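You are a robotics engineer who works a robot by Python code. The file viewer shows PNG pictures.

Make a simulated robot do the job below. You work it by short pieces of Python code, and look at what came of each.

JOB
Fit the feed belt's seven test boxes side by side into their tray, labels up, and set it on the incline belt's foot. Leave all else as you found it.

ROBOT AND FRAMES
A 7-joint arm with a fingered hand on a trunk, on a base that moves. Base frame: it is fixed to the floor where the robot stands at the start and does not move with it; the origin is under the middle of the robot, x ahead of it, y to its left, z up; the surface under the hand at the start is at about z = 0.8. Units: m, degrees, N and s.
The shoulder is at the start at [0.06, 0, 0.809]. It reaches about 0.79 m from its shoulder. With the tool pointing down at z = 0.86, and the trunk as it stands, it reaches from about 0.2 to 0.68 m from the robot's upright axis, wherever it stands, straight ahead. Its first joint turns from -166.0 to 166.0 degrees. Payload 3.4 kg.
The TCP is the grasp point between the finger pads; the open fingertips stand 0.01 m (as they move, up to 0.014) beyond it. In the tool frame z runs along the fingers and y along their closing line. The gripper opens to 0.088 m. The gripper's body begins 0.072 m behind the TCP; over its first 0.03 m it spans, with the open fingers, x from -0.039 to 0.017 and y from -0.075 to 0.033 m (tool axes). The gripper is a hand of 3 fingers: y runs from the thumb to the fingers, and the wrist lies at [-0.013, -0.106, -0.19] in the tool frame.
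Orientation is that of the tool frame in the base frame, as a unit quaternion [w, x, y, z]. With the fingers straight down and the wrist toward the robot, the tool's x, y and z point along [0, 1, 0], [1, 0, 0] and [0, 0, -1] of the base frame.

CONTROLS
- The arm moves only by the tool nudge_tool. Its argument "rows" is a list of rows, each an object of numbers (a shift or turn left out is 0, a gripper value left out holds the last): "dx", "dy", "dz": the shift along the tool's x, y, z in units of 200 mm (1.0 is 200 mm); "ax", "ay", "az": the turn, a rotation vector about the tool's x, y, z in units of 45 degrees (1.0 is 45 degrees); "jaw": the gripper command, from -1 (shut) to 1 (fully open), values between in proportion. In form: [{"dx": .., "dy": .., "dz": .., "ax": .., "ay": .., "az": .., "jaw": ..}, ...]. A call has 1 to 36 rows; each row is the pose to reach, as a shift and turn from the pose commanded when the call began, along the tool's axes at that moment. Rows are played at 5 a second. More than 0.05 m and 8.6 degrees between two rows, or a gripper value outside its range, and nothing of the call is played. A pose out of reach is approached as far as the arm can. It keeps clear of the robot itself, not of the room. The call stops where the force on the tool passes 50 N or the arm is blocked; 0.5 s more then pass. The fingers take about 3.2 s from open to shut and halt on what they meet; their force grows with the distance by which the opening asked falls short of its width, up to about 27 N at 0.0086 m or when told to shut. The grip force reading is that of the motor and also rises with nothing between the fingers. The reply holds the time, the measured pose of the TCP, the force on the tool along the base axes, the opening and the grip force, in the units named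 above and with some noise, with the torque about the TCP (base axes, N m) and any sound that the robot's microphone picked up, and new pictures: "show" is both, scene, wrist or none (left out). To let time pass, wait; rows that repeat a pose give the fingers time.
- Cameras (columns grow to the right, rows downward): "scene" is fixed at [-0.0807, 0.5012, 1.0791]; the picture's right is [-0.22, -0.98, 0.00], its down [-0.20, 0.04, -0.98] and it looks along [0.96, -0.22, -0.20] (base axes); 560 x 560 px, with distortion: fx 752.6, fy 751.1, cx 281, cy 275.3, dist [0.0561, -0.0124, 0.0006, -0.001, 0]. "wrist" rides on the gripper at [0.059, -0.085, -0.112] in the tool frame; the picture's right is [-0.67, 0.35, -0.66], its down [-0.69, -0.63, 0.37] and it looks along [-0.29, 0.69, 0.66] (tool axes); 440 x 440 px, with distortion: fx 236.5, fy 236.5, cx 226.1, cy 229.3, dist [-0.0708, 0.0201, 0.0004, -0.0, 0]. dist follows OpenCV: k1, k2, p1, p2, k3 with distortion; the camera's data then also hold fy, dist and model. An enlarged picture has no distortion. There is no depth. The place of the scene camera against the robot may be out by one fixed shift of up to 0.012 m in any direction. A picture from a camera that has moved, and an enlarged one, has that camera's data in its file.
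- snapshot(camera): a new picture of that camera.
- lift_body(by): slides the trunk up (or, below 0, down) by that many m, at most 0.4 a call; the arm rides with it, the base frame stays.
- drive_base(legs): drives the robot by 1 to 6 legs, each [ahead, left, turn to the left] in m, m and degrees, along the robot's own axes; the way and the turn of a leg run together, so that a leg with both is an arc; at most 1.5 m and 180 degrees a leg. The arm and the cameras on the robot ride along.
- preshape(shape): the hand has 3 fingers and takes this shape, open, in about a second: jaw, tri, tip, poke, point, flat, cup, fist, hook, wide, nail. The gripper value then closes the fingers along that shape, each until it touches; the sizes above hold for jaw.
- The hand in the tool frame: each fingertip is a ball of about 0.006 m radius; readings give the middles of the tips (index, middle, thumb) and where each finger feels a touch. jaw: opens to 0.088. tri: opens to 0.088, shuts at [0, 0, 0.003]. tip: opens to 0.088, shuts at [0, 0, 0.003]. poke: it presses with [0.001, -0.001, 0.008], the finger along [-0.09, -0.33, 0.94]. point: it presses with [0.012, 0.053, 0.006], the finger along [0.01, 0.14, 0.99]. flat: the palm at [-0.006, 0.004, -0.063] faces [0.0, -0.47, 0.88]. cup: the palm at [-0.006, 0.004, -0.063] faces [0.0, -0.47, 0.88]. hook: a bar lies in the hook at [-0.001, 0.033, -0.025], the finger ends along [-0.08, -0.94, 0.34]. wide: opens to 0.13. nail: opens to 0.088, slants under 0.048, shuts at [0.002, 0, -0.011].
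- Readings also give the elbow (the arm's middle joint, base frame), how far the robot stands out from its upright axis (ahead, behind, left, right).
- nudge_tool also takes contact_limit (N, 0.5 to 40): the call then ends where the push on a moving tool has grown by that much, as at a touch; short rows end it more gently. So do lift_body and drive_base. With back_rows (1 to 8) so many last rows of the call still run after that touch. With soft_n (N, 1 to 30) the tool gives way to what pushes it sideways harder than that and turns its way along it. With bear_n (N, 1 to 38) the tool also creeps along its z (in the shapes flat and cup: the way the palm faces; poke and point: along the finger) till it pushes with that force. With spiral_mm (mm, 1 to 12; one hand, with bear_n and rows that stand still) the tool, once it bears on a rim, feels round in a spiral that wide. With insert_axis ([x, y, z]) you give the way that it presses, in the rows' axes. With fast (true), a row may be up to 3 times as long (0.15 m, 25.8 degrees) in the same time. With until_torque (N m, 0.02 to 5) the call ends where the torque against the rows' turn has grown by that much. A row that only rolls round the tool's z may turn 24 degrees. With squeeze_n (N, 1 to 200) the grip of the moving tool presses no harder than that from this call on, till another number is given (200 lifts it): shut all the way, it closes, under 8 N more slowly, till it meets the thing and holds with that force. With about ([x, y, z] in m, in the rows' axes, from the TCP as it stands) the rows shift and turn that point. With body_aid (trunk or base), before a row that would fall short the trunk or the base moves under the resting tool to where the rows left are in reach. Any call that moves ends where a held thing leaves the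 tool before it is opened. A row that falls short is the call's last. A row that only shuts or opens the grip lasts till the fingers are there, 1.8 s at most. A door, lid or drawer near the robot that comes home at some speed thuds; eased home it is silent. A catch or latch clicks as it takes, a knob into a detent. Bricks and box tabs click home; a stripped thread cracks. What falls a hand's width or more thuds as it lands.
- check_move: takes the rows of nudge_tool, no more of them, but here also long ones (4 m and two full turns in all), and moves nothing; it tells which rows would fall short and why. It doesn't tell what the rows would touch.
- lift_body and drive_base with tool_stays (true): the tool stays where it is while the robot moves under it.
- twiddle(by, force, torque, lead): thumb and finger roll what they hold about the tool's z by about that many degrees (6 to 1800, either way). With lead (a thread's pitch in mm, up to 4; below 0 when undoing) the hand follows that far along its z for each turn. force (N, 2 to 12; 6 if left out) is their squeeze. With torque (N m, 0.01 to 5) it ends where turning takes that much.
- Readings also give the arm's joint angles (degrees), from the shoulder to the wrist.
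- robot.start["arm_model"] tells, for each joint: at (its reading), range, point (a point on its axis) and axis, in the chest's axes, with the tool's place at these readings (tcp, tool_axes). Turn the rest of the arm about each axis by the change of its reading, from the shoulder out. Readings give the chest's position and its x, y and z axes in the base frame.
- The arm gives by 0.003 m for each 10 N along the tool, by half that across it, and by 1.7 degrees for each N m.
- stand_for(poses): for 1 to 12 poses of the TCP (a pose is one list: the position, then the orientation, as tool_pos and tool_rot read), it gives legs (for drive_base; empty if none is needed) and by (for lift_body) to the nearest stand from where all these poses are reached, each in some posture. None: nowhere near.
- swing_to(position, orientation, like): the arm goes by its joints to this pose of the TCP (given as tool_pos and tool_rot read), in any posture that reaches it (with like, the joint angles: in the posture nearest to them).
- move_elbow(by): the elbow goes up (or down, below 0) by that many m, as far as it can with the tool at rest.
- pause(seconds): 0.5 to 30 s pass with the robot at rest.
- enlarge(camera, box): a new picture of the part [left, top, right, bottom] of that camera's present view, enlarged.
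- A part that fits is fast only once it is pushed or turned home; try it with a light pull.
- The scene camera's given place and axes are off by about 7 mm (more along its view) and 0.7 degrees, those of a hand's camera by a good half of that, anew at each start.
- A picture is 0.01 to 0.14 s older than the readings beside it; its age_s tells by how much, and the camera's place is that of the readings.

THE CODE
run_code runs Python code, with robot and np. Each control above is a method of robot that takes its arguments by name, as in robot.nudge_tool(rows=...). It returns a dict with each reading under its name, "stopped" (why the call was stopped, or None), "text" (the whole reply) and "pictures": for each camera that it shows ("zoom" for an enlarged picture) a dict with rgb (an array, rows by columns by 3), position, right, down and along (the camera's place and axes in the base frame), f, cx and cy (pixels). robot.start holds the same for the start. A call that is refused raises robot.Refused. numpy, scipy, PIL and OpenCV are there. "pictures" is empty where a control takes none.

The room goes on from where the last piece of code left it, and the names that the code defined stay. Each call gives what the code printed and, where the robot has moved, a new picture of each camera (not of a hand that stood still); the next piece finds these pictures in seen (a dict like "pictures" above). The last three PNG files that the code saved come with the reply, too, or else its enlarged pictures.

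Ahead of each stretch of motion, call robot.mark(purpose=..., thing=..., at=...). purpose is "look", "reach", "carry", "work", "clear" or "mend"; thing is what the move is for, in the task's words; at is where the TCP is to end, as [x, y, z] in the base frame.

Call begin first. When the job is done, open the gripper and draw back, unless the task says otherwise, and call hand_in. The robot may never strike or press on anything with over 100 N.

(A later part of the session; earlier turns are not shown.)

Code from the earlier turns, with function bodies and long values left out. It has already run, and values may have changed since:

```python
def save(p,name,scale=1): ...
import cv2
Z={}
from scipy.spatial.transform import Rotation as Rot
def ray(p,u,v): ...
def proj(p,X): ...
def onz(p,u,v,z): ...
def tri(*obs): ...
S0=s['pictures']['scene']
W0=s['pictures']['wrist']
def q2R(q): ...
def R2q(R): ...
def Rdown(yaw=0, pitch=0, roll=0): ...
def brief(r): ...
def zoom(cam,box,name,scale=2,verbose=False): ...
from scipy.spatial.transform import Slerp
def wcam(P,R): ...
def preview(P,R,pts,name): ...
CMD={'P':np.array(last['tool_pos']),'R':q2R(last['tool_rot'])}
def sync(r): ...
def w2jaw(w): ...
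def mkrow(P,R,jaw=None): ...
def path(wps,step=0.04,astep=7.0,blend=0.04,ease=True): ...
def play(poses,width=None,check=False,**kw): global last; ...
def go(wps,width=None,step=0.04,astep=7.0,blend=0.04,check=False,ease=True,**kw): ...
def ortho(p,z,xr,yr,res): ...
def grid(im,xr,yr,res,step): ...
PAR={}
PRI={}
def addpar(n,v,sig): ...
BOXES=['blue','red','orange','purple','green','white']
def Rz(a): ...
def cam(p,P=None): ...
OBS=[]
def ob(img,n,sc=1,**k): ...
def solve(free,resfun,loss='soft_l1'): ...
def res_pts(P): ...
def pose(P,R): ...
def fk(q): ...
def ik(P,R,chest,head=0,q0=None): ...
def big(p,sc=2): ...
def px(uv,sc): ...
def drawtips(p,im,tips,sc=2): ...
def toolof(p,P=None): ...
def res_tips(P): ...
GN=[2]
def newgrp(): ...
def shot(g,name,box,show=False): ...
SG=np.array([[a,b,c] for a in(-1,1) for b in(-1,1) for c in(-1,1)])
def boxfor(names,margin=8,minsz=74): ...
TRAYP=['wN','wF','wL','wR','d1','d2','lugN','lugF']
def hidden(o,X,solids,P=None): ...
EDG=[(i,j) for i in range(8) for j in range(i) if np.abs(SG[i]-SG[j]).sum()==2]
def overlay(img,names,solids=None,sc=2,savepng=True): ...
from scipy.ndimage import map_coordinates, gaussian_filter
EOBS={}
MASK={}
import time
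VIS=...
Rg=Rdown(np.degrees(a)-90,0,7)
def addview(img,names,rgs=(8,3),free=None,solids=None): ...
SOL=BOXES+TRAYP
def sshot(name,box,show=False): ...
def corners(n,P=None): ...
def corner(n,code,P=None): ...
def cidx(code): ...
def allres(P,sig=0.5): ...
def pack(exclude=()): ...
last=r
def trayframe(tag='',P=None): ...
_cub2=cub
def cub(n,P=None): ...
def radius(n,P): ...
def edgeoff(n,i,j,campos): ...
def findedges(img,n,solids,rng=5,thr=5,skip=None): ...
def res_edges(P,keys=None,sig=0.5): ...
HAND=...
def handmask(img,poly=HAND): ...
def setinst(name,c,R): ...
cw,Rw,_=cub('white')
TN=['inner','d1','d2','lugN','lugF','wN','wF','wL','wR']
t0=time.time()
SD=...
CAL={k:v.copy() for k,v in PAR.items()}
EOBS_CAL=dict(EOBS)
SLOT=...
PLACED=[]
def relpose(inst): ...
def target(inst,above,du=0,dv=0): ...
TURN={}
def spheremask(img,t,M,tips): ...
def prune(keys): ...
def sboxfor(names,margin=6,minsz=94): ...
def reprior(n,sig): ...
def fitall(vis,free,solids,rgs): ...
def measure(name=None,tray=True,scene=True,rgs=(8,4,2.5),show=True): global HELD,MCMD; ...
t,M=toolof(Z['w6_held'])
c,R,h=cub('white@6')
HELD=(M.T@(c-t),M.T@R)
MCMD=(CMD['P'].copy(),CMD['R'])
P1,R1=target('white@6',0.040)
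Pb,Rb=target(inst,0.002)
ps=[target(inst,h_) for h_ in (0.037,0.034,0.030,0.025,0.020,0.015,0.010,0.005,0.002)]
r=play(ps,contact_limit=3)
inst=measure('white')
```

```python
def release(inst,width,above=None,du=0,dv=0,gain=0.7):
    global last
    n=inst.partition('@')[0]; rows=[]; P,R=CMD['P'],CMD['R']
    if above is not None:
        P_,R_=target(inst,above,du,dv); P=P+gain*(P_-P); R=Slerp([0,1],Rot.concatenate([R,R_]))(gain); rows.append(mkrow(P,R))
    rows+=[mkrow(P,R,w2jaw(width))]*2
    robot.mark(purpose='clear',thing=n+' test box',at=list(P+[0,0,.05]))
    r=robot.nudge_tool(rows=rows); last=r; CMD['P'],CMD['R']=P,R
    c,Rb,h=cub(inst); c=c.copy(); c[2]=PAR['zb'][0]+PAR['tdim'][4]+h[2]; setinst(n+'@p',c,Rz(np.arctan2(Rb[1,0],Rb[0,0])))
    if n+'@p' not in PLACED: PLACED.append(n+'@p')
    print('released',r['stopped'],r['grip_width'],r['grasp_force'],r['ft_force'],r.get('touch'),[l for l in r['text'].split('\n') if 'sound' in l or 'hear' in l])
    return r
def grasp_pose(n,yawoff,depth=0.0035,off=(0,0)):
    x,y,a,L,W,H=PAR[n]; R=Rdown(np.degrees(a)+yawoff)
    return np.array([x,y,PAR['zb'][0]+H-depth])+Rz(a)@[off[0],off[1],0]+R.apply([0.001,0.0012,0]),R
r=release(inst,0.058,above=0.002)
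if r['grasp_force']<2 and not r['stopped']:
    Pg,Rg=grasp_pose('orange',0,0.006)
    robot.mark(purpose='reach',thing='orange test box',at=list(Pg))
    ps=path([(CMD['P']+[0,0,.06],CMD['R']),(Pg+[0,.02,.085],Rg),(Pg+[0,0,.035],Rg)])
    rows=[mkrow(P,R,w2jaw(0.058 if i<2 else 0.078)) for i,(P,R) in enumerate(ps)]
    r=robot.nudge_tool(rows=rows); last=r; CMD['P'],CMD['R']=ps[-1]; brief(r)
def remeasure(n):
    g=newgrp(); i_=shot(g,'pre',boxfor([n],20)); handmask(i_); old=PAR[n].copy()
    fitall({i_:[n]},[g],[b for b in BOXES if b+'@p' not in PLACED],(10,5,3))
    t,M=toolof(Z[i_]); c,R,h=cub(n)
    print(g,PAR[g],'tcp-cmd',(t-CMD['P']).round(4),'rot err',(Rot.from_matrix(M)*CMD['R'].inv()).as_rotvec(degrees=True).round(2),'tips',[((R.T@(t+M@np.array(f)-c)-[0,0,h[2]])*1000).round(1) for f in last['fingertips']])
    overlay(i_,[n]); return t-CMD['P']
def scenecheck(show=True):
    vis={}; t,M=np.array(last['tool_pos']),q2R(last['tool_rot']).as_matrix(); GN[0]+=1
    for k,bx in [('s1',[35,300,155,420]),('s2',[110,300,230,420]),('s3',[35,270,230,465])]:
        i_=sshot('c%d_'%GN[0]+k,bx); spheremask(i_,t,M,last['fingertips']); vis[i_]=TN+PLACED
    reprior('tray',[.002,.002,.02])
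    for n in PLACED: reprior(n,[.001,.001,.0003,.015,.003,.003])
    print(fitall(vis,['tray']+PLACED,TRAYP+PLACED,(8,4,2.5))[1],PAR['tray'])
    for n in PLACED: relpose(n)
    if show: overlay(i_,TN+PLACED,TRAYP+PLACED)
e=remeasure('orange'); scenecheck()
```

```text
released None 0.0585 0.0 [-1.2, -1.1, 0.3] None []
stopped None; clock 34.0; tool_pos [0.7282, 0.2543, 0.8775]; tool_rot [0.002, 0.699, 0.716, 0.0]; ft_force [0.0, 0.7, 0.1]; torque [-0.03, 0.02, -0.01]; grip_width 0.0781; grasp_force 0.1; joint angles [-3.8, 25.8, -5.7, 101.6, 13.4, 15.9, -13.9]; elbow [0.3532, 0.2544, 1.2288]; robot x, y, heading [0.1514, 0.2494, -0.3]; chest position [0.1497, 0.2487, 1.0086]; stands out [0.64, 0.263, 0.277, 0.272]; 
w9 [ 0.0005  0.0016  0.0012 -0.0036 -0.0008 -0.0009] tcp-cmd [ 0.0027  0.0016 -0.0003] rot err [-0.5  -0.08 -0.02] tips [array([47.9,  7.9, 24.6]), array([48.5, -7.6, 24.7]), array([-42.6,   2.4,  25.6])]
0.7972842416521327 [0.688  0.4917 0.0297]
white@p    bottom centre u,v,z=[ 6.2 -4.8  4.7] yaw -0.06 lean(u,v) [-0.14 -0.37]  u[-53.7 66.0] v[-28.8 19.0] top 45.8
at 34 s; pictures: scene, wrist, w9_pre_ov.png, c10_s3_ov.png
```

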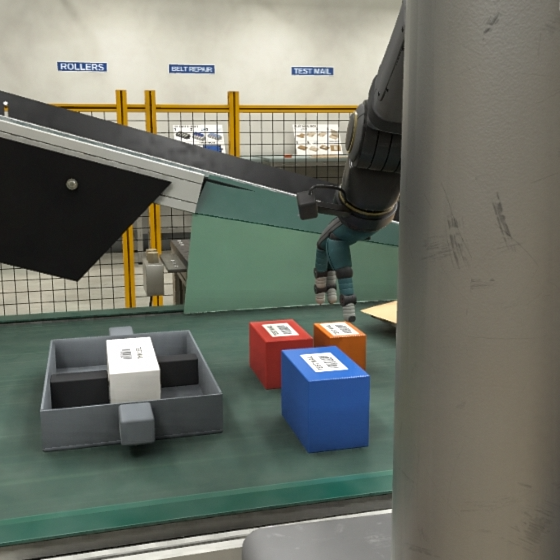

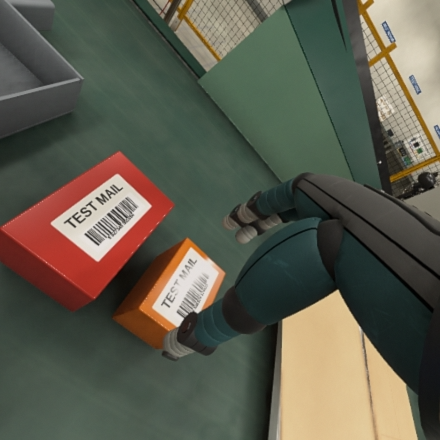

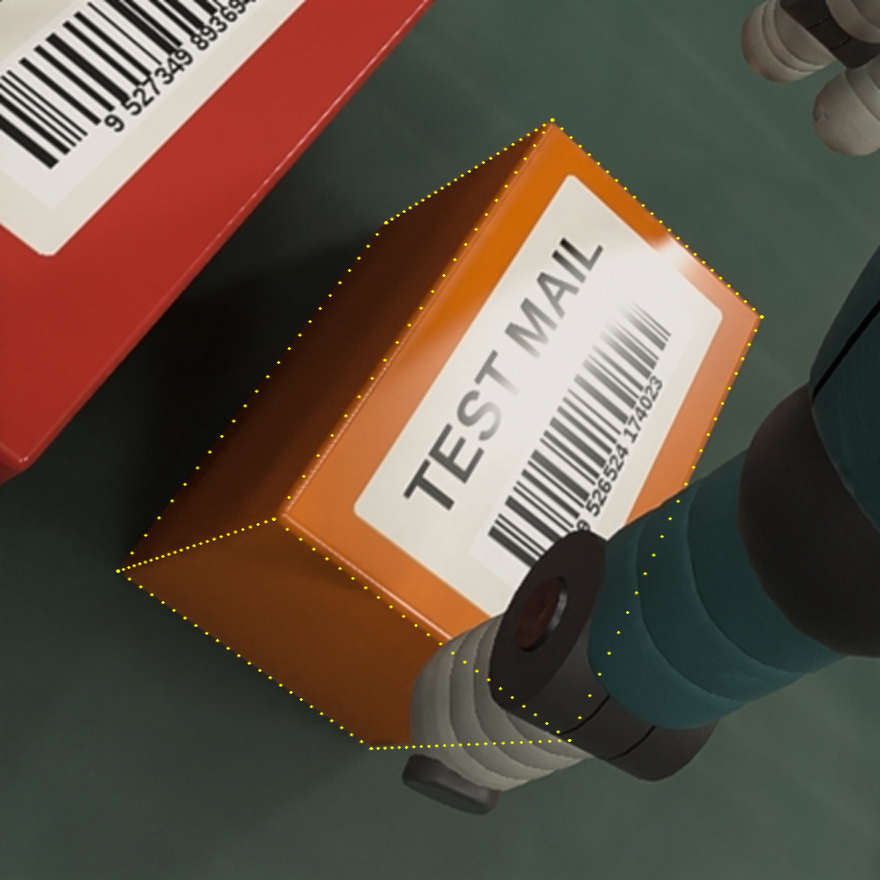

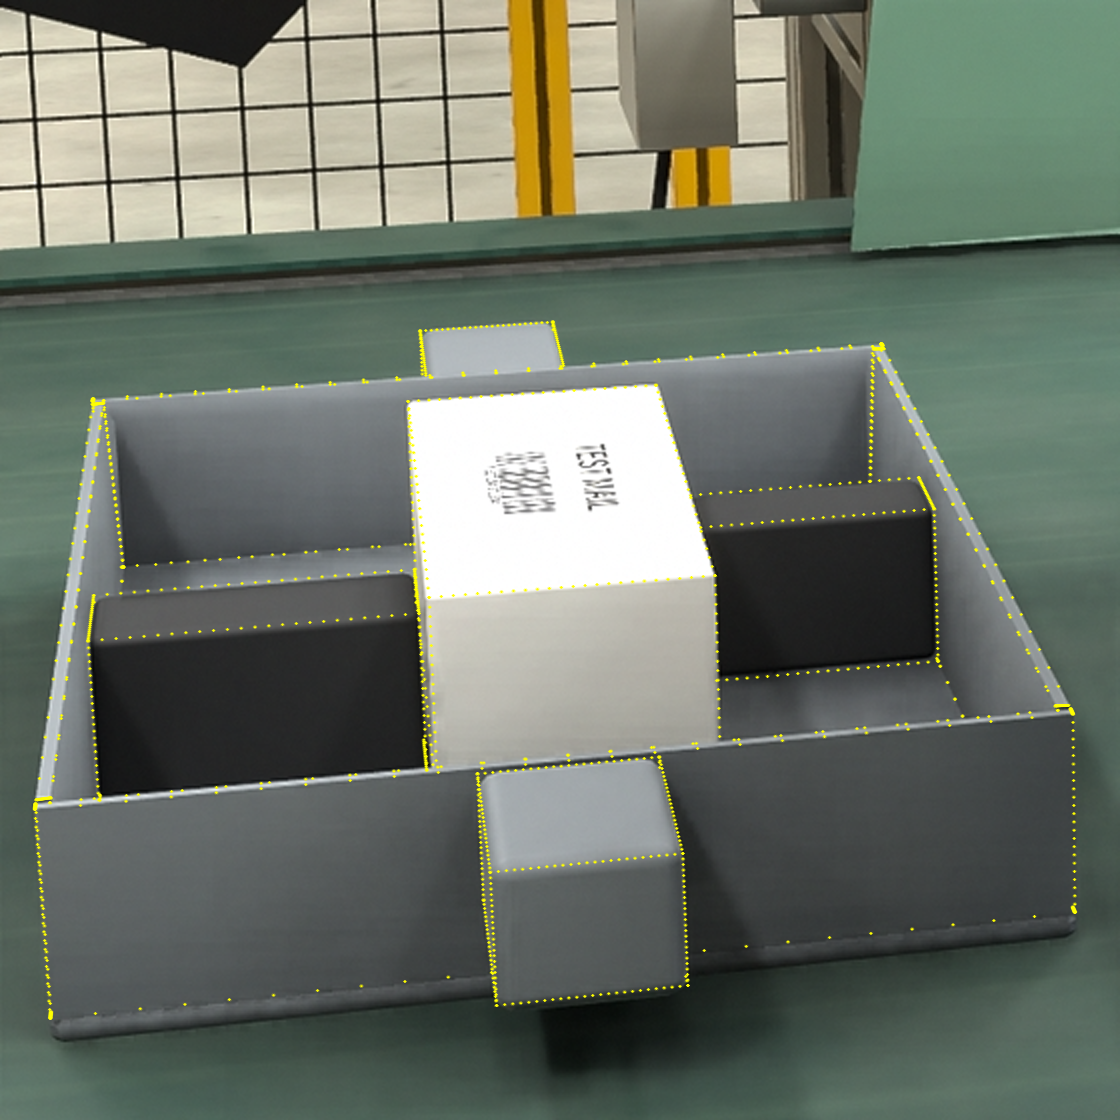

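```python
def adopt(g=None):
    "take the measured pose of the last wrist view as the commanded one"
    k=[k for k in Z if Z[k].get('cam')=='wrist'][-1]; t,M=toolof(Z[k]); CMD['P']=t; CMD['R']=Rot.from_matrix(M)
def grasp(n,Pg,Rg,squeeze=10):
    global last,HELD,MCMD
    robot.mark(purpose='reach',thing=n+' test box',at=list(Pg))
    ps=path([(Pg,Rg)],step=0.025)
    r=robot.nudge_tool(rows=[mkrow(P,R) for P,R in ps]+[mkrow(Pg,Rg,-1)]*2,squeeze_n=squeeze); last=r; CMD['P'],CMD['R']=Pg,Rg
    print('grasp',r['stopped'],r['grip_width'],r['grasp_force'],r.get('touch'),r.get('mean force'))
    c,R,h=cub(n); M=Rg.as_matrix(); HELD=(M.T@(c-Pg),M.T@R); MCMD=(Pg.copy(),Rg); setinst(n+'@g',c,R)
    return (not r['stopped']) and r['grasp_force']>0.6*squeeze and r['grip_width']>0.02
adopt()
if grasp('orange',Pg,Rg):
    P1,R1=target('orange@g',0.047)
    robot.mark(purpose='carry',thing='orange test box',at=list(target('orange@g',0)[0]))
    r=go([(Pg+[0,0,.095],Rg),(np.r_[P1[:2],Pg[2]+.095],R1),(P1,R1)],step=0.035,blend=0.035); brief(r)
    inst=measure('orange')
```

```text
grasp None 0.0584 10.5 [[0.0052, 0.0308, 0.0038], [-0.01, 0.0306, 0.0035], [-0.0001, -0.031, 0.0026]] [0.21, -0.12, 0.04]
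stopped None; clock 39.9; tool_pos [0.668, 0.4381, 0.8953]; tool_rot [-0.004, 0.696, 0.718, 0.004]; ft_force [-0.5, 1.1, -0.1]; torque [0.0, 0.0, -0.01]; grip_width 0.057; grasp_force 10.7; joint angles [-44.1, 21.3, -20.7, 106.4, -20.1, 20.5, 41.9]; elbow [0.308, 0.3253, 1.2417]; robot x, y, heading [0.1514, 0.2494, -0.3]; chest position [0.1496, 0.2491, 1.0086]; stands out [0.576, 0.263, 0.278, 0.272]; 
w11 rms 1.18 pose corr [0.0005 0.0013 0.0002 0.0015 0.     0.0013] tray [0.688  0.4917 0.0295]
white@p    bottom centre u,v,z=[ 8.3 -4.8  4.1] yaw -0.01 lean(u,v) [-0.25 -0.58]  u[-51.7 68.1] v[-29.0 18.9] top 45.4
orange@w11 bottom centre u,v,z=[-16.4 -50.8  39.1] yaw -0.14 lean(u,v) [ 0.21 -7.25]  u[-47.8 15.1] v[-78.2 -29.5] top 90.3
slot (-20.5, -53.35, 0) tips in box (x,y,depth) [array([29.8,  9.5,  1. ]), array([31.3, -5.6,  3.7]), array([-39. ,   4.3,   2.8])]
at 40 s; pictures: scene, wrist, w11_tray_ov.png, w11_sh_ov.png
```

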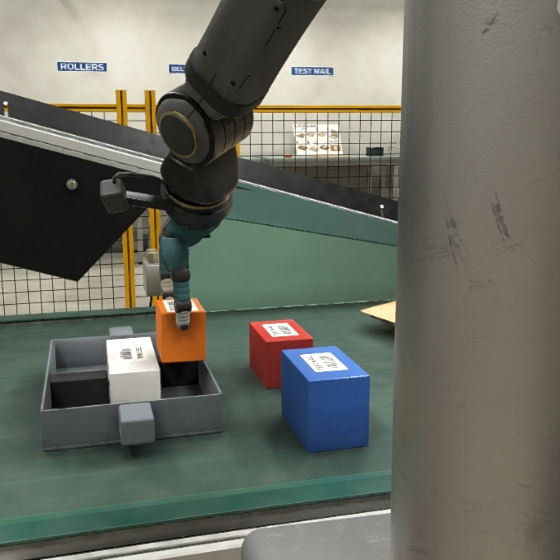

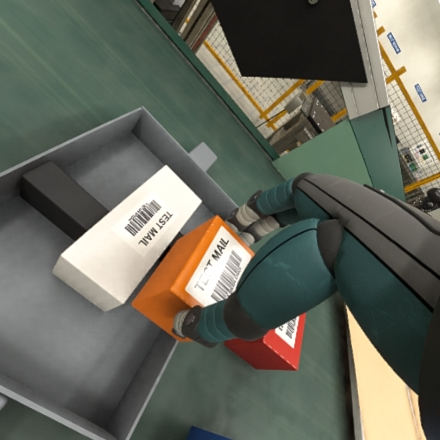

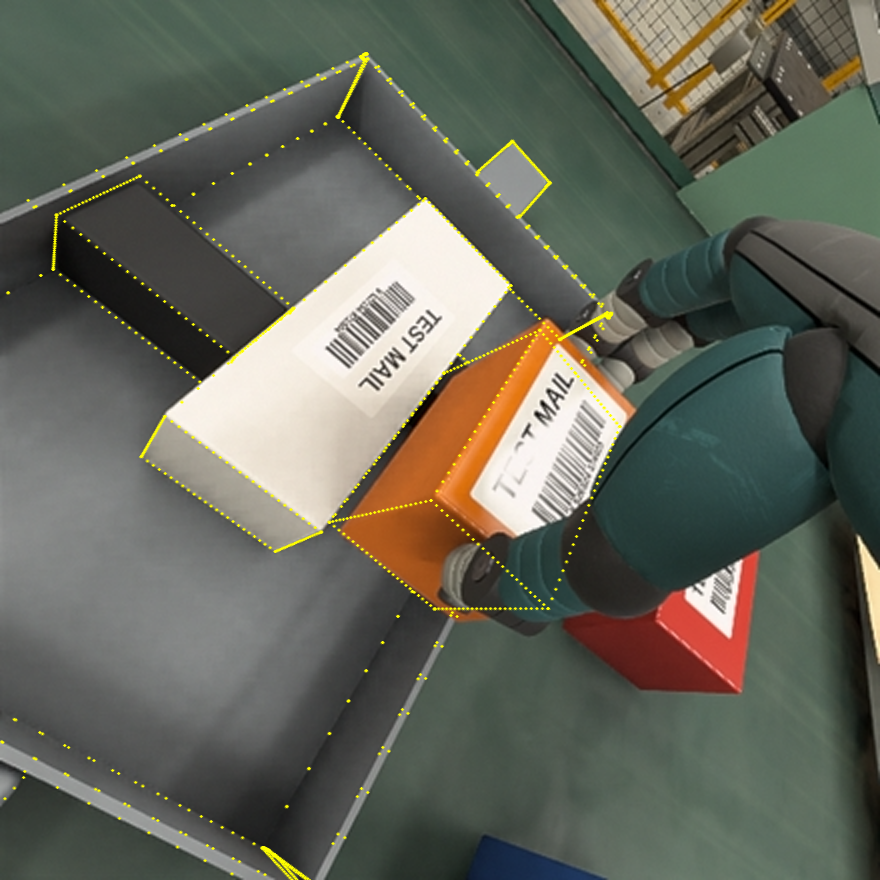

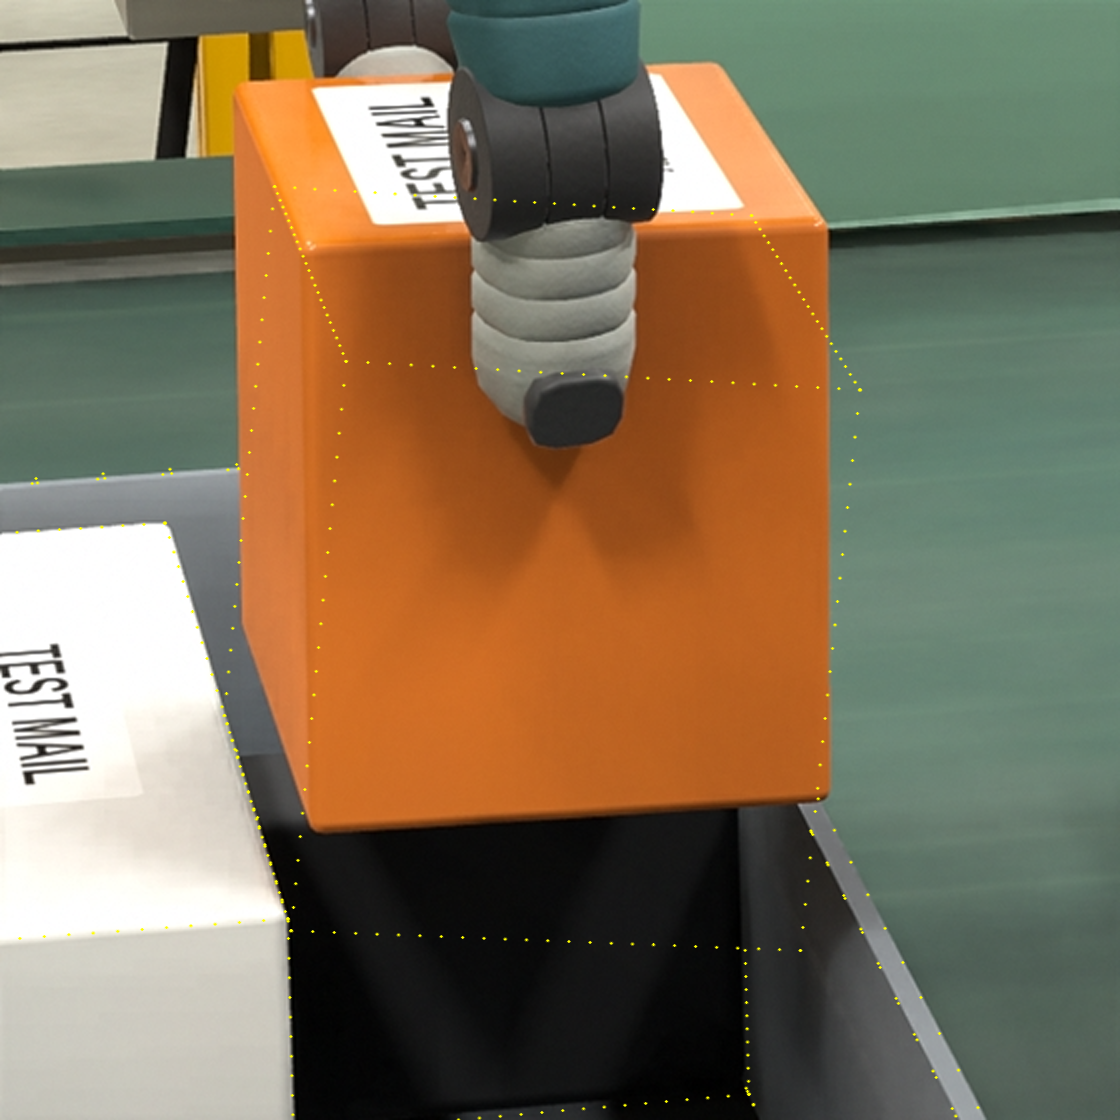

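```python
def coarse(inst,imgs,solids,sig=(.002,.002,.002,.04,.025,.025)):
    "cross-entropy search of the 6-dof pose on oriented image gradients"
    rs=np.random.RandomState(0); data=[]; c,R,h=cub(inst); C=corners(inst)
    for img in imgs:
        cm=cam(Z[img]); I=np.asarray(Z[img]['rgb']).astype(float); n=I.shape[0]; Ls=[]; Ns=[]
        for i,j in EDG:
            X=C[i]+np.linspace(.1,.9,12)[:,None]*(C[j]-C[i]); X=X[~hidden(cm['position'],X,solids)]
            a,b=proj(cm,C[[i,j]]); t=(b-a)/np.linalg.norm(b-a)
            for x_ in X:
                uv=proj(cm,x_)[0]
                if uv.min()>5 and uv.max()<n-6 and not MASK[img][int(uv[1]),int(uv[0])]: Ls.append(R.T@(x_-c)); Ns.append([-t[1],t[0]])
        if Ls:
            ppm=cm['f']/((c-cm['position'])@cm['along'])/1000
            data.append((cm,np.array(Ls),np.array(Ns),[(gaussian_filter(I,(s_*ppm,s_*ppm,0),(0,1,0))*s_*ppm,gaussian_filter(I,(s_*ppm,s_*ppm,0),(1,0,0))*s_*ppm) for s_ in(1.2,.6,.3)],n))
    def score(v,lv):
        Rv=Rz(v[3])@cv2.Rodrigues(np.array([v[4],v[5],0.]))[0]; tot=0
        for cm,L,N,G,n in data:
            uv=np.clip(np.round(proj(cm,v[:3]+L@Rv.T)),0,n-1).astype(int); gx,gy=G[lv]
            tot+=np.sqrt(np.linalg.norm(gx[uv[:,1],uv[:,0]]*N[:,:1]+gy[uv[:,1],uv[:,0]]*N[:,1:],axis=1)).sum()
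        return tot
    mu=PAR[inst].copy(); cov=np.diag(np.square(sig))
    for it in range(15):
        S_=rs.multivariate_normal(mu,cov,250); sc=np.array([score(v,it//5) for v in S_]); E=S_[np.argsort(-sc)[:30]]
        cov=0.75*(E-mu).T@(E-mu)/len(E)+0.15*cov; mu=E.mean(0)
    PAR[inst]=mu; reprior(inst,[.002,.002,.002,.03,.03,.03])
def measure(name=None,tray=True,scene=True,rgs=(5,3,2.5),show=True):
    global HELD,MCMD,LASTVIS
    g=newgrp(); vis={}; free=[g]; inst=None; shown=[]; reprior(g,[.001]*3+[.003]*3)
    t,M=np.array(last['tool_pos']),q2R(last['tool_rot']).as_matrix()
    objs=(TN+PLACED) if tray else []; solids=TRAYP+PLACED+[b for b in BOXES if b!=name and b+'@p' not in PLACED]
    if name:
        inst=name+'@'+g; setinst(inst,t+M@HELD[0],M@HELD[1]); free.append(inst); objs=objs+[inst]; solids=solids+[inst]
        i_=shot(g,'held',boxfor([inst],25)); handmask(i_); vis[i_]=objs
    if tray:
        i_=shot(g,'tray',boxfor(['outer']+PLACED)); handmask(i_); vis[i_]=objs
        reprior('tray',[.002,.002,.02]); free.append('tray')
        for n in PLACED: PAR[n][4:]=0; PAR[n][2]=PAR['zb'][0]+PAR['tdim'][4]+cub(n)[2][2]; reprior(n,[.002,.002,.0003,.015,.002,.002]); free.append(n)
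    shown.append(i_)
    if scene:
        bxs=[('s1',[35,300,155,420]),('s2',[110,300,230,420])] if tray else []
        if inst and sboxfor([inst]): bxs.append(('sh',sboxfor([inst])))
        for k,bx in bxs: i_=sshot(g+'_'+k,bx); spheremask(i_,t,M,last['fingertips']); vis[i_]=objs; shown.append(i_)
    if inst: coarse(inst,[i_ for i_ in vis if i_.endswith(('_held','_sh'))],solids)
    sd,rms=fitall(vis,free,solids,rgs); LASTVIS=(vis,free,solids)
    print(g,'rms %.2f'%rms,'pose corr',PAR[g],'tray',PAR['tray'])
    if tray:
        for n in PLACED: relpose(n)
    if inst:
        t,M=toolof(Z[g+'_held']); c,R,h=cub(inst); HELD=(M.T@(c-t),M.T@R); MCMD=(CMD['P'].copy(),CMD['R']); relpose(inst)
        print('slot',SLOT[name],'tips in box (x,y,depth)',[((R.T@(t+M@np.array(f)-c)-[0,0,h[2]])*1000).round(1) for f in last['fingertips']])
    if show:
        for i_ in ([shown[0],shown[-1]] if inst else shown): overlay(i_,objs,solids)
    return inst
c,R,h=cub('orange'); M=Rg.as_matrix(); HELD=(M.T@(c-Pg),M.T@R)
inst=measure('orange')
```

```text
w12 rms 1.05 pose corr [ 0.0005  0.0016  0.0003 -0.0016  0.0003  0.0011] tray [0.688  0.4917 0.0296]
white@p    bottom centre u,v,z=[ 8.3 -4.9  4.1] yaw -0.01 lean(u,v) [-0.23 -0.35]  u[-51.6 68.1] v[-28.9 18.8] top 45.2
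orange@w12 bottom centre u,v,z=[-20.2 -52.5  51.5] yaw 0.10 lean(u,v) [-0.85 -1.37]  u[-52.3 11.1] v[-75.0 -31.1] top 101.2
slot (-20.5, -53.35, 0) tips in box (x,y,depth) [array([ 34.4,   5.9, -11.2]), array([ 35.8,  -9.5, -10.1]), array([-34.4,   0.8,  -8.6])]
at 40 s; pictures: w12_tray_ov.png, w12_sh_ov.png
```

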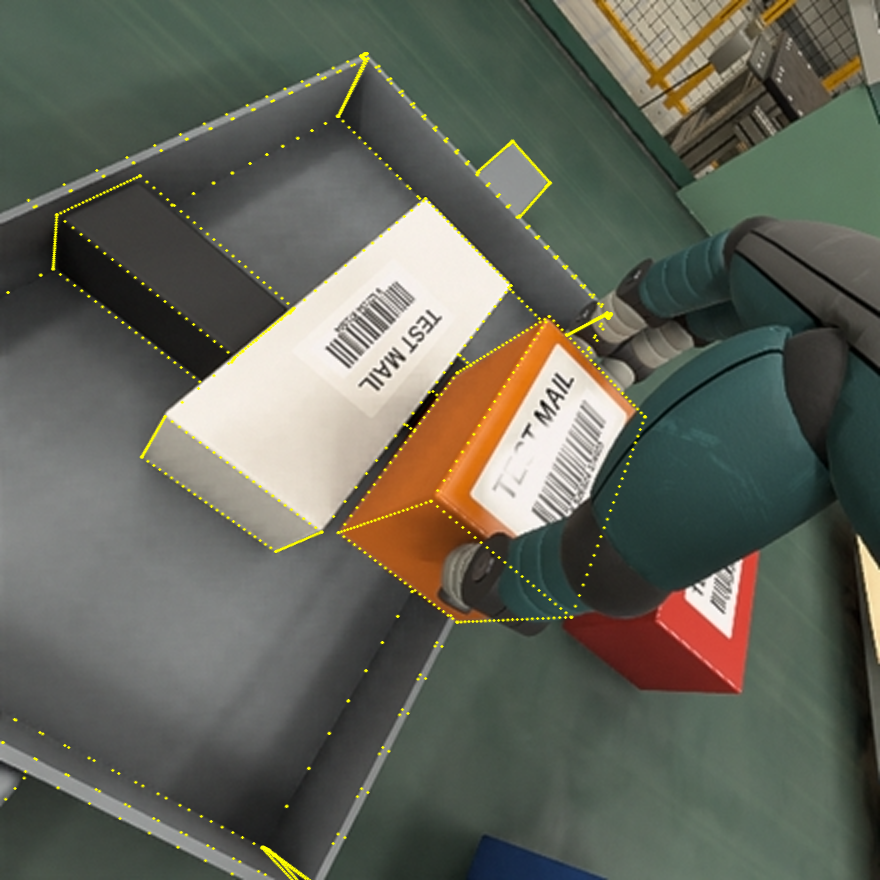

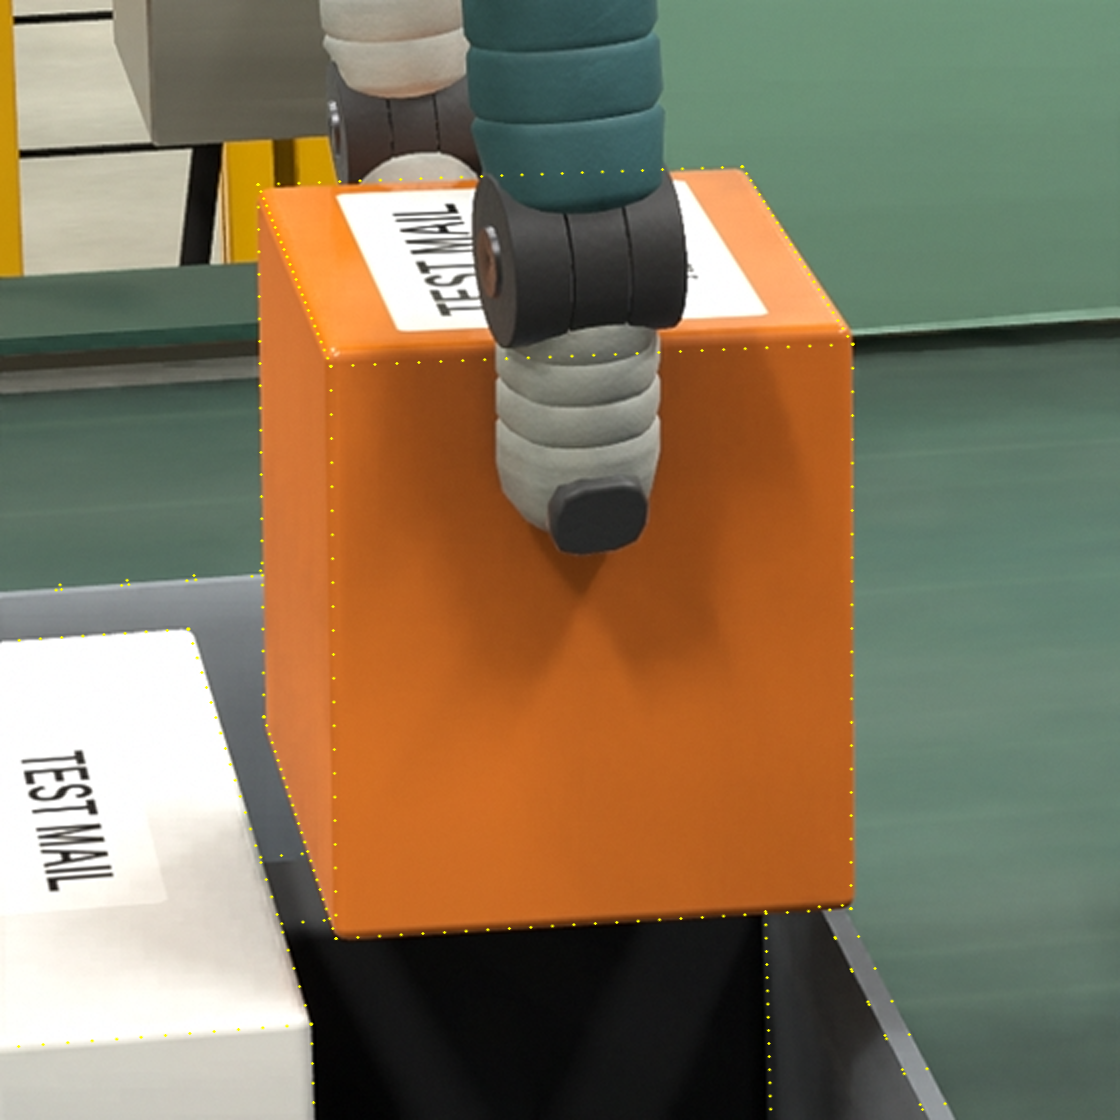

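```python
extra={}
for k,bx in (('a',[0,280,160,440]),('b',[0,90,160,250]),('c',[90,90,250,250])):
    i_=shot('w12',k,bx); handmask(i_); extra[i_]=TN+['white@p',inst]
vis12,free12,sol12=LASTVIS; vis12=dict(vis12); vis12.update(extra)
sets=[(vis12,sol12)]+[({g_+'_'+k:TN+['white@'+g_] for k in('held','tray','sh')},TRAYP+['white@'+g_]) for g_ in('w7','w8')]
PRI['tray']=(PAR['tray'].copy(),np.ones(3)); reprior('white@p',[.01,.01,.01,.1,.003,.003])
PAR['rad']=np.array([.0008,.002,.0025]); reprior('rad',[.00005,.0002,.0002])
for g_ in ['w7','w8','w9','w12']: PRI[g_]=(np.zeros(6),np.array([.0006]*3+[.002]*3))
free=list(CAL)+['w7','w8','w9','w12','white@w7','white@w8','white@p',inst]
t0=time.time()
for rg in (5,3):
    keys=list(EOBS_CAL)+[('w9_pre','orange')]; k2=[]
    for vis,so in sets:
        for img,ns in vis.items():
            for n in ns: findedges(img,n,so,rg,thr=2.5 if n=='inner' else 5); k2.append((img,n))
    prune(k2); keys+=k2
    x0=time.time(); SD=solve(free if rg==3 else ['tdim','tray','d1','d2','w7','w8','w12','white@p'],lambda P:np.r_[res_pts(P)/1.5,res_tips(P)/1.5,res_edges(P,keys,sig=0.35)])
print(time.time()-t0,res_edges(PAR,keys,.35).std())
for n in free: print(n,PAR[n],SD[n])
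relpose('white@p'); relpose(inst); relpose('white@w8')
for k in 'abc': overlay('w12_'+k,TN+['white@p',inst],sol12)
```

```text
77.63413333892822 1.0193122033952366
wrist [ 0.0026  0.0024  0.0069 -0.0038  0.0001  0.0049] [0.0002 0.0002 0.0003 0.0007 0.0007 0.0007]
scene [-0.0005 -0.0032  0.0039  0.0058  0.0013  0.0033] [0.0005 0.0004 0.0005 0.0001 0.0006 0.0002]
zb [0.8007] [0.0004]
w0 [ 0.0004 -0.0001 -0.0007 -0.0009  0.0021  0.0009] [0.0002 0.0002 0.0002 0.0007 0.0007 0.0007]
w1 [-0.0003 -0.0003  0.0002  0.0016  0.0014  0.0021] [0.0003 0.0003 0.0002 0.0007 0.0008 0.0007]
w2 [-0.0003 -0.      0.0002 -0.0004  0.0008 -0.0005] [0.0003 0.0003 0.0003 0.0009 0.0008 0.0007]
blue [0.5622 0.3166 0.0293 0.0931 0.056  0.0655] [0.0002 0.0002 0.0009 0.0001 0.0001 0.0001]
red [0.7223 0.3213 0.0302 0.0846 0.0532 0.0531] [0.0003 0.0002 0.0012 0.0002 0.0001 0.0001]
orange [0.7236 0.2513 0.0275 0.0616 0.043  0.0494] [0.0003 0.0002 0.0015 0.0001 0.     0.0001]
purple [ 0.5365 -0.1002 -0.0057  0.0428  0.0754  0.0574] [0.0003 0.0003 0.0014 0.0001 0.0001 0.0001]
green [ 0.5362 -0.3199  0.0225  0.0377  0.1027  0.0452] [0.0003 0.0004 0.0008 0.0001 0.0001 0.0001]
white [ 0.8059 -0.3133  0.0349  0.1199  0.0478  0.041 ] [0.0004 0.0004 0.0009 0.0001 0.     0.    ]
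tray [0.6875 0.4909 0.029 ] [0.0003 0.0003 0.0006]
d1 [-0.0118  0.0476  0.0245  0.0552  0.0333] [0.     0.     0.0001 0.     0.0001]
d2 [ 0.0223 -0.0527  0.0204  0.0453  0.0332] [0.     0.     0.0001 0.     0.0001]
lug [0.0407 0.0279 0.0152 0.0367] [0.0001 0.     0.0001 0.0001]
w3 [ 0.0008 -0.0002 -0.0011  0.0004  0.0017 -0.0013] [0.0004 0.0004 0.0003 0.0011 0.001  0.0008]
w4 [-0.001   0.0001 -0.0001  0.0008  0.0004 -0.0022] [0.0004 0.0004 0.0002 0.0013 0.0016 0.0012]
w5 [ 0.001  -0.0008  0.0001 -0.0022  0.002  -0.0012] [0.0003 0.0003 0.0003 0.0007 0.0008 0.0007]
yellow [0.532  0.6674 0.0298 0.0531 0.0686 0.0571] [0.0004 0.0004 0.0012 0.0001 0.0001 0.0001]
tdim [0.2206 0.1507 0.0376 0.0021 0.0031 0.0018] [0.0002 0.0001 0.0001 0.     0.0001 0.    ]
w6 [-0.0011 -0.0004  0.0001 -0.0001  0.002   0.001 ] [0.0003 0.0003 0.0002 0.0007 0.0008 0.0007]
rad [0.0007 0.0023 0.0013] [0.     0.0001 0.0001]
wext [ 0.0018 -0.0002] [0.0001 0.0002]
white@6 [ 0.6209  0.456   0.9924 -3.1164  0.0011 -0.01  ] [0.0003 0.0003 0.0004 0.0007 0.001  0.0004]
w7 [ 0.001  -0.0001  0.0012  0.0044 -0.0015  0.0007] [0.0003 0.0003 0.0002 0.0009 0.0008 0.0007]
w8 [-0.0003  0.0005 -0.0005  0.0012  0.0005  0.    ] [0.0003 0.0003 0.0002 0.001  0.0008 0.0008]
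w9 [-0.0003  0.0009  0.0004 -0.0021 -0.0052 -0.0019] [0.0003 0.0002 0.0003 0.0014 0.0014 0.0015]
w12 [0.0002 0.0008 0.0005 0.0007 0.0022 0.0009] [0.0003 0.0003 0.0002 0.0008 0.0007 0.0007]
white@w7 [ 0.6974  0.4861  0.8623 -3.1013 -0.006   0.0001] [0.0003 0.0003 0.0004 0.0007 0.0012 0.0005]
white@w8 [ 0.6964  0.4868  0.8268 -3.1182  0.0051 -0.0028] [0.0003 0.0003 0.0004 0.0008 0.0012 0.0006]
white@p [ 0.6959  0.4861  0.8254 -3.1154 -0.0059  0.0032] [0.0003 0.0003 0.0004 0.0007 0.001  0.0004]
orange@w12 [ 0.6683  0.4373  0.8767  0.0286  0.0213 -0.0042] [0.0003 0.0002 0.0004 0.001  0.0009 0.0022]
white@p    bottom centre u,v,z=[ 8.4 -4.8  4.2] yaw -0.17 lean(u,v) [-0.18 -0.34]  u[-51.8 68.4] v[-29.2 19.3] top 45.6
orange@w12 bottom centre u,v,z=[-20.7 -52.4  51.3] yaw -0.03 lean(u,v) [-0.24 -1.22]  u[-51.7 10.2] v[-75.0 -30.9] top 101.2
white@w8   bottom centre u,v,z=[ 8.8 -4.4  5.6] yaw -0.32 lean(u,v) [0.16 0.29]  u[-51.3 69.0] v[-28.7 20.0] top 46.9
at 40 s; pictures: w12_a_ov.png, w12_b_ov.png, w12_c_ov.png
```

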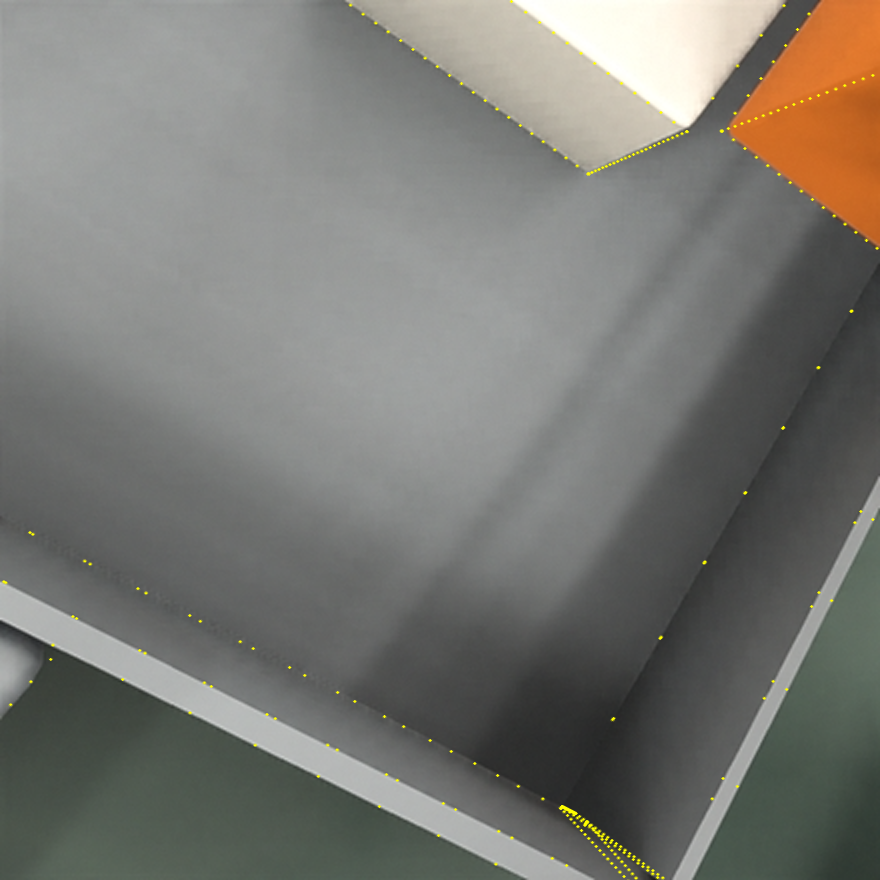

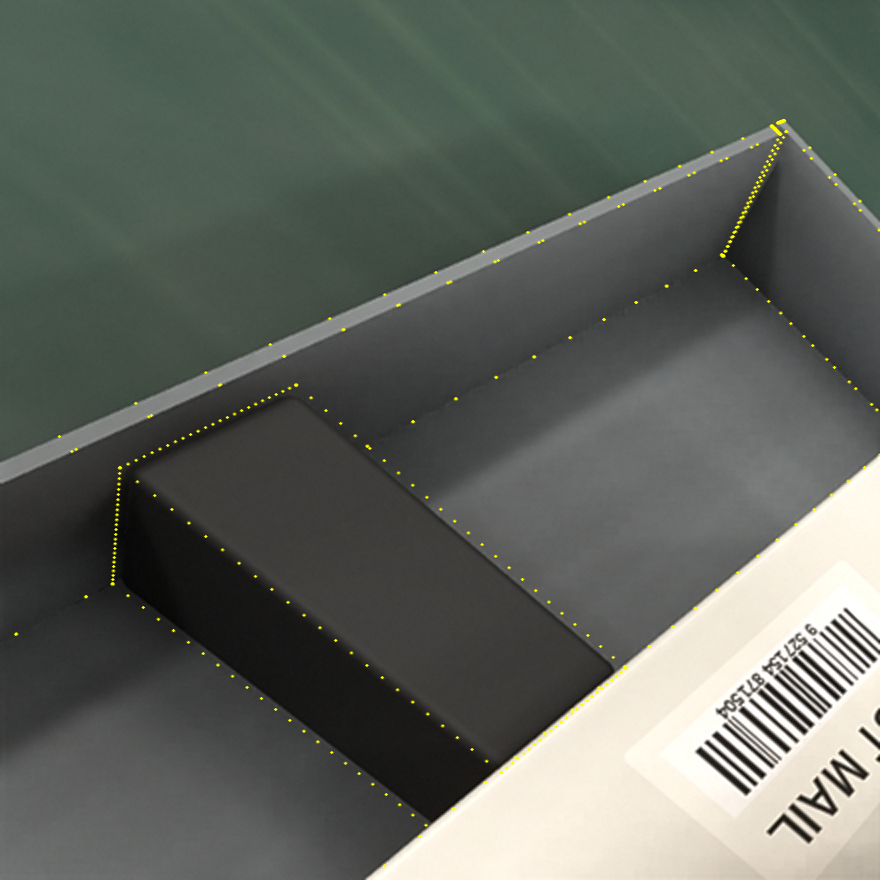

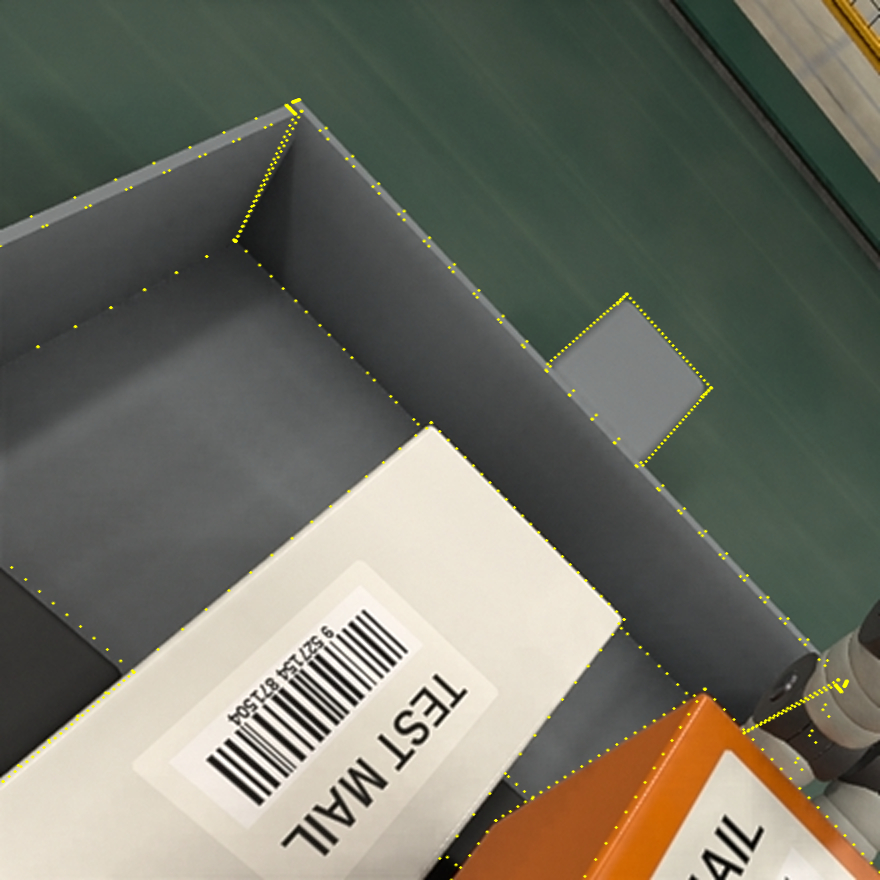

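```python
PAR['orange'][3:]=[.0623,.0429,.049]
SLOT.update(orange=(-20.5,-53.0,0))
def lower(inst,h0,h1,du=0,dv=0,limit=3):
    hs=list(np.linspace(h0,h1,max(2,int(np.ceil((h0-h1)/0.005))+1)))
    robot.mark(purpose='carry',thing=inst.partition('@')[0]+' test box',at=list(target(inst,h1)[0]))
    r=play([target(inst,h_,du*min(1,h_/.035),dv*min(1,h_/.035)) for h_ in hs],contact_limit=limit); brief(r); return r
r=lower(inst,0.045,0.0012,dv=-0.3)
inst=measure('orange')
```

```text
stopped None; clock 42.3; tool_pos [0.6697, 0.4381, 0.848]; tool_rot [0.004, 0.696, 0.718, -0.008]; ft_force [-0.3, 0.5, -1.7]; torque [-0.02, 0.0, -0.03]; grip_width 0.057; grasp_force 10.3; joint angles [-46.9, 28.2, -23.5, 107.1, -22.1, 14.8, 46.7]; elbow [0.324, 0.347, 1.2221]; robot x, y, heading [0.1514, 0.2494, -0.3]; chest position [0.1497, 0.2492, 1.0086]; stands out [0.577, 0.263, 0.278, 0.272]; 
w13 rms 0.96 pose corr [0.0003 0.0005 0.0001 0.0015 0.0015 0.0023] tray [0.6875 0.4909 0.0293]
white@p    bottom centre u,v,z=[ 8.2 -5.   4.3] yaw -0.17 lean(u,v) [-0.1  -0.18]  u[-51.8 68.2] v[-29.2 19.1] top 45.5
orange@w13 bottom centre u,v,z=[-21.6 -52.9   7.5] yaw -3.43 lean(u,v) [-1.62  2.7 ]  u[-55.4 10.8] v[-76.1 -27.3] top 58.4
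slot (-20.5, -53.0, 0) tips in box (x,y,depth) [array([ 36. ,   6.1, -15. ]), array([ 38.4,  -9.2, -14.7]), array([-32.2,  -3.5, -11.1])]
at 42 s; pictures: scene, wrist, w13_tray_ov.png, w13_sh_ov.png
```

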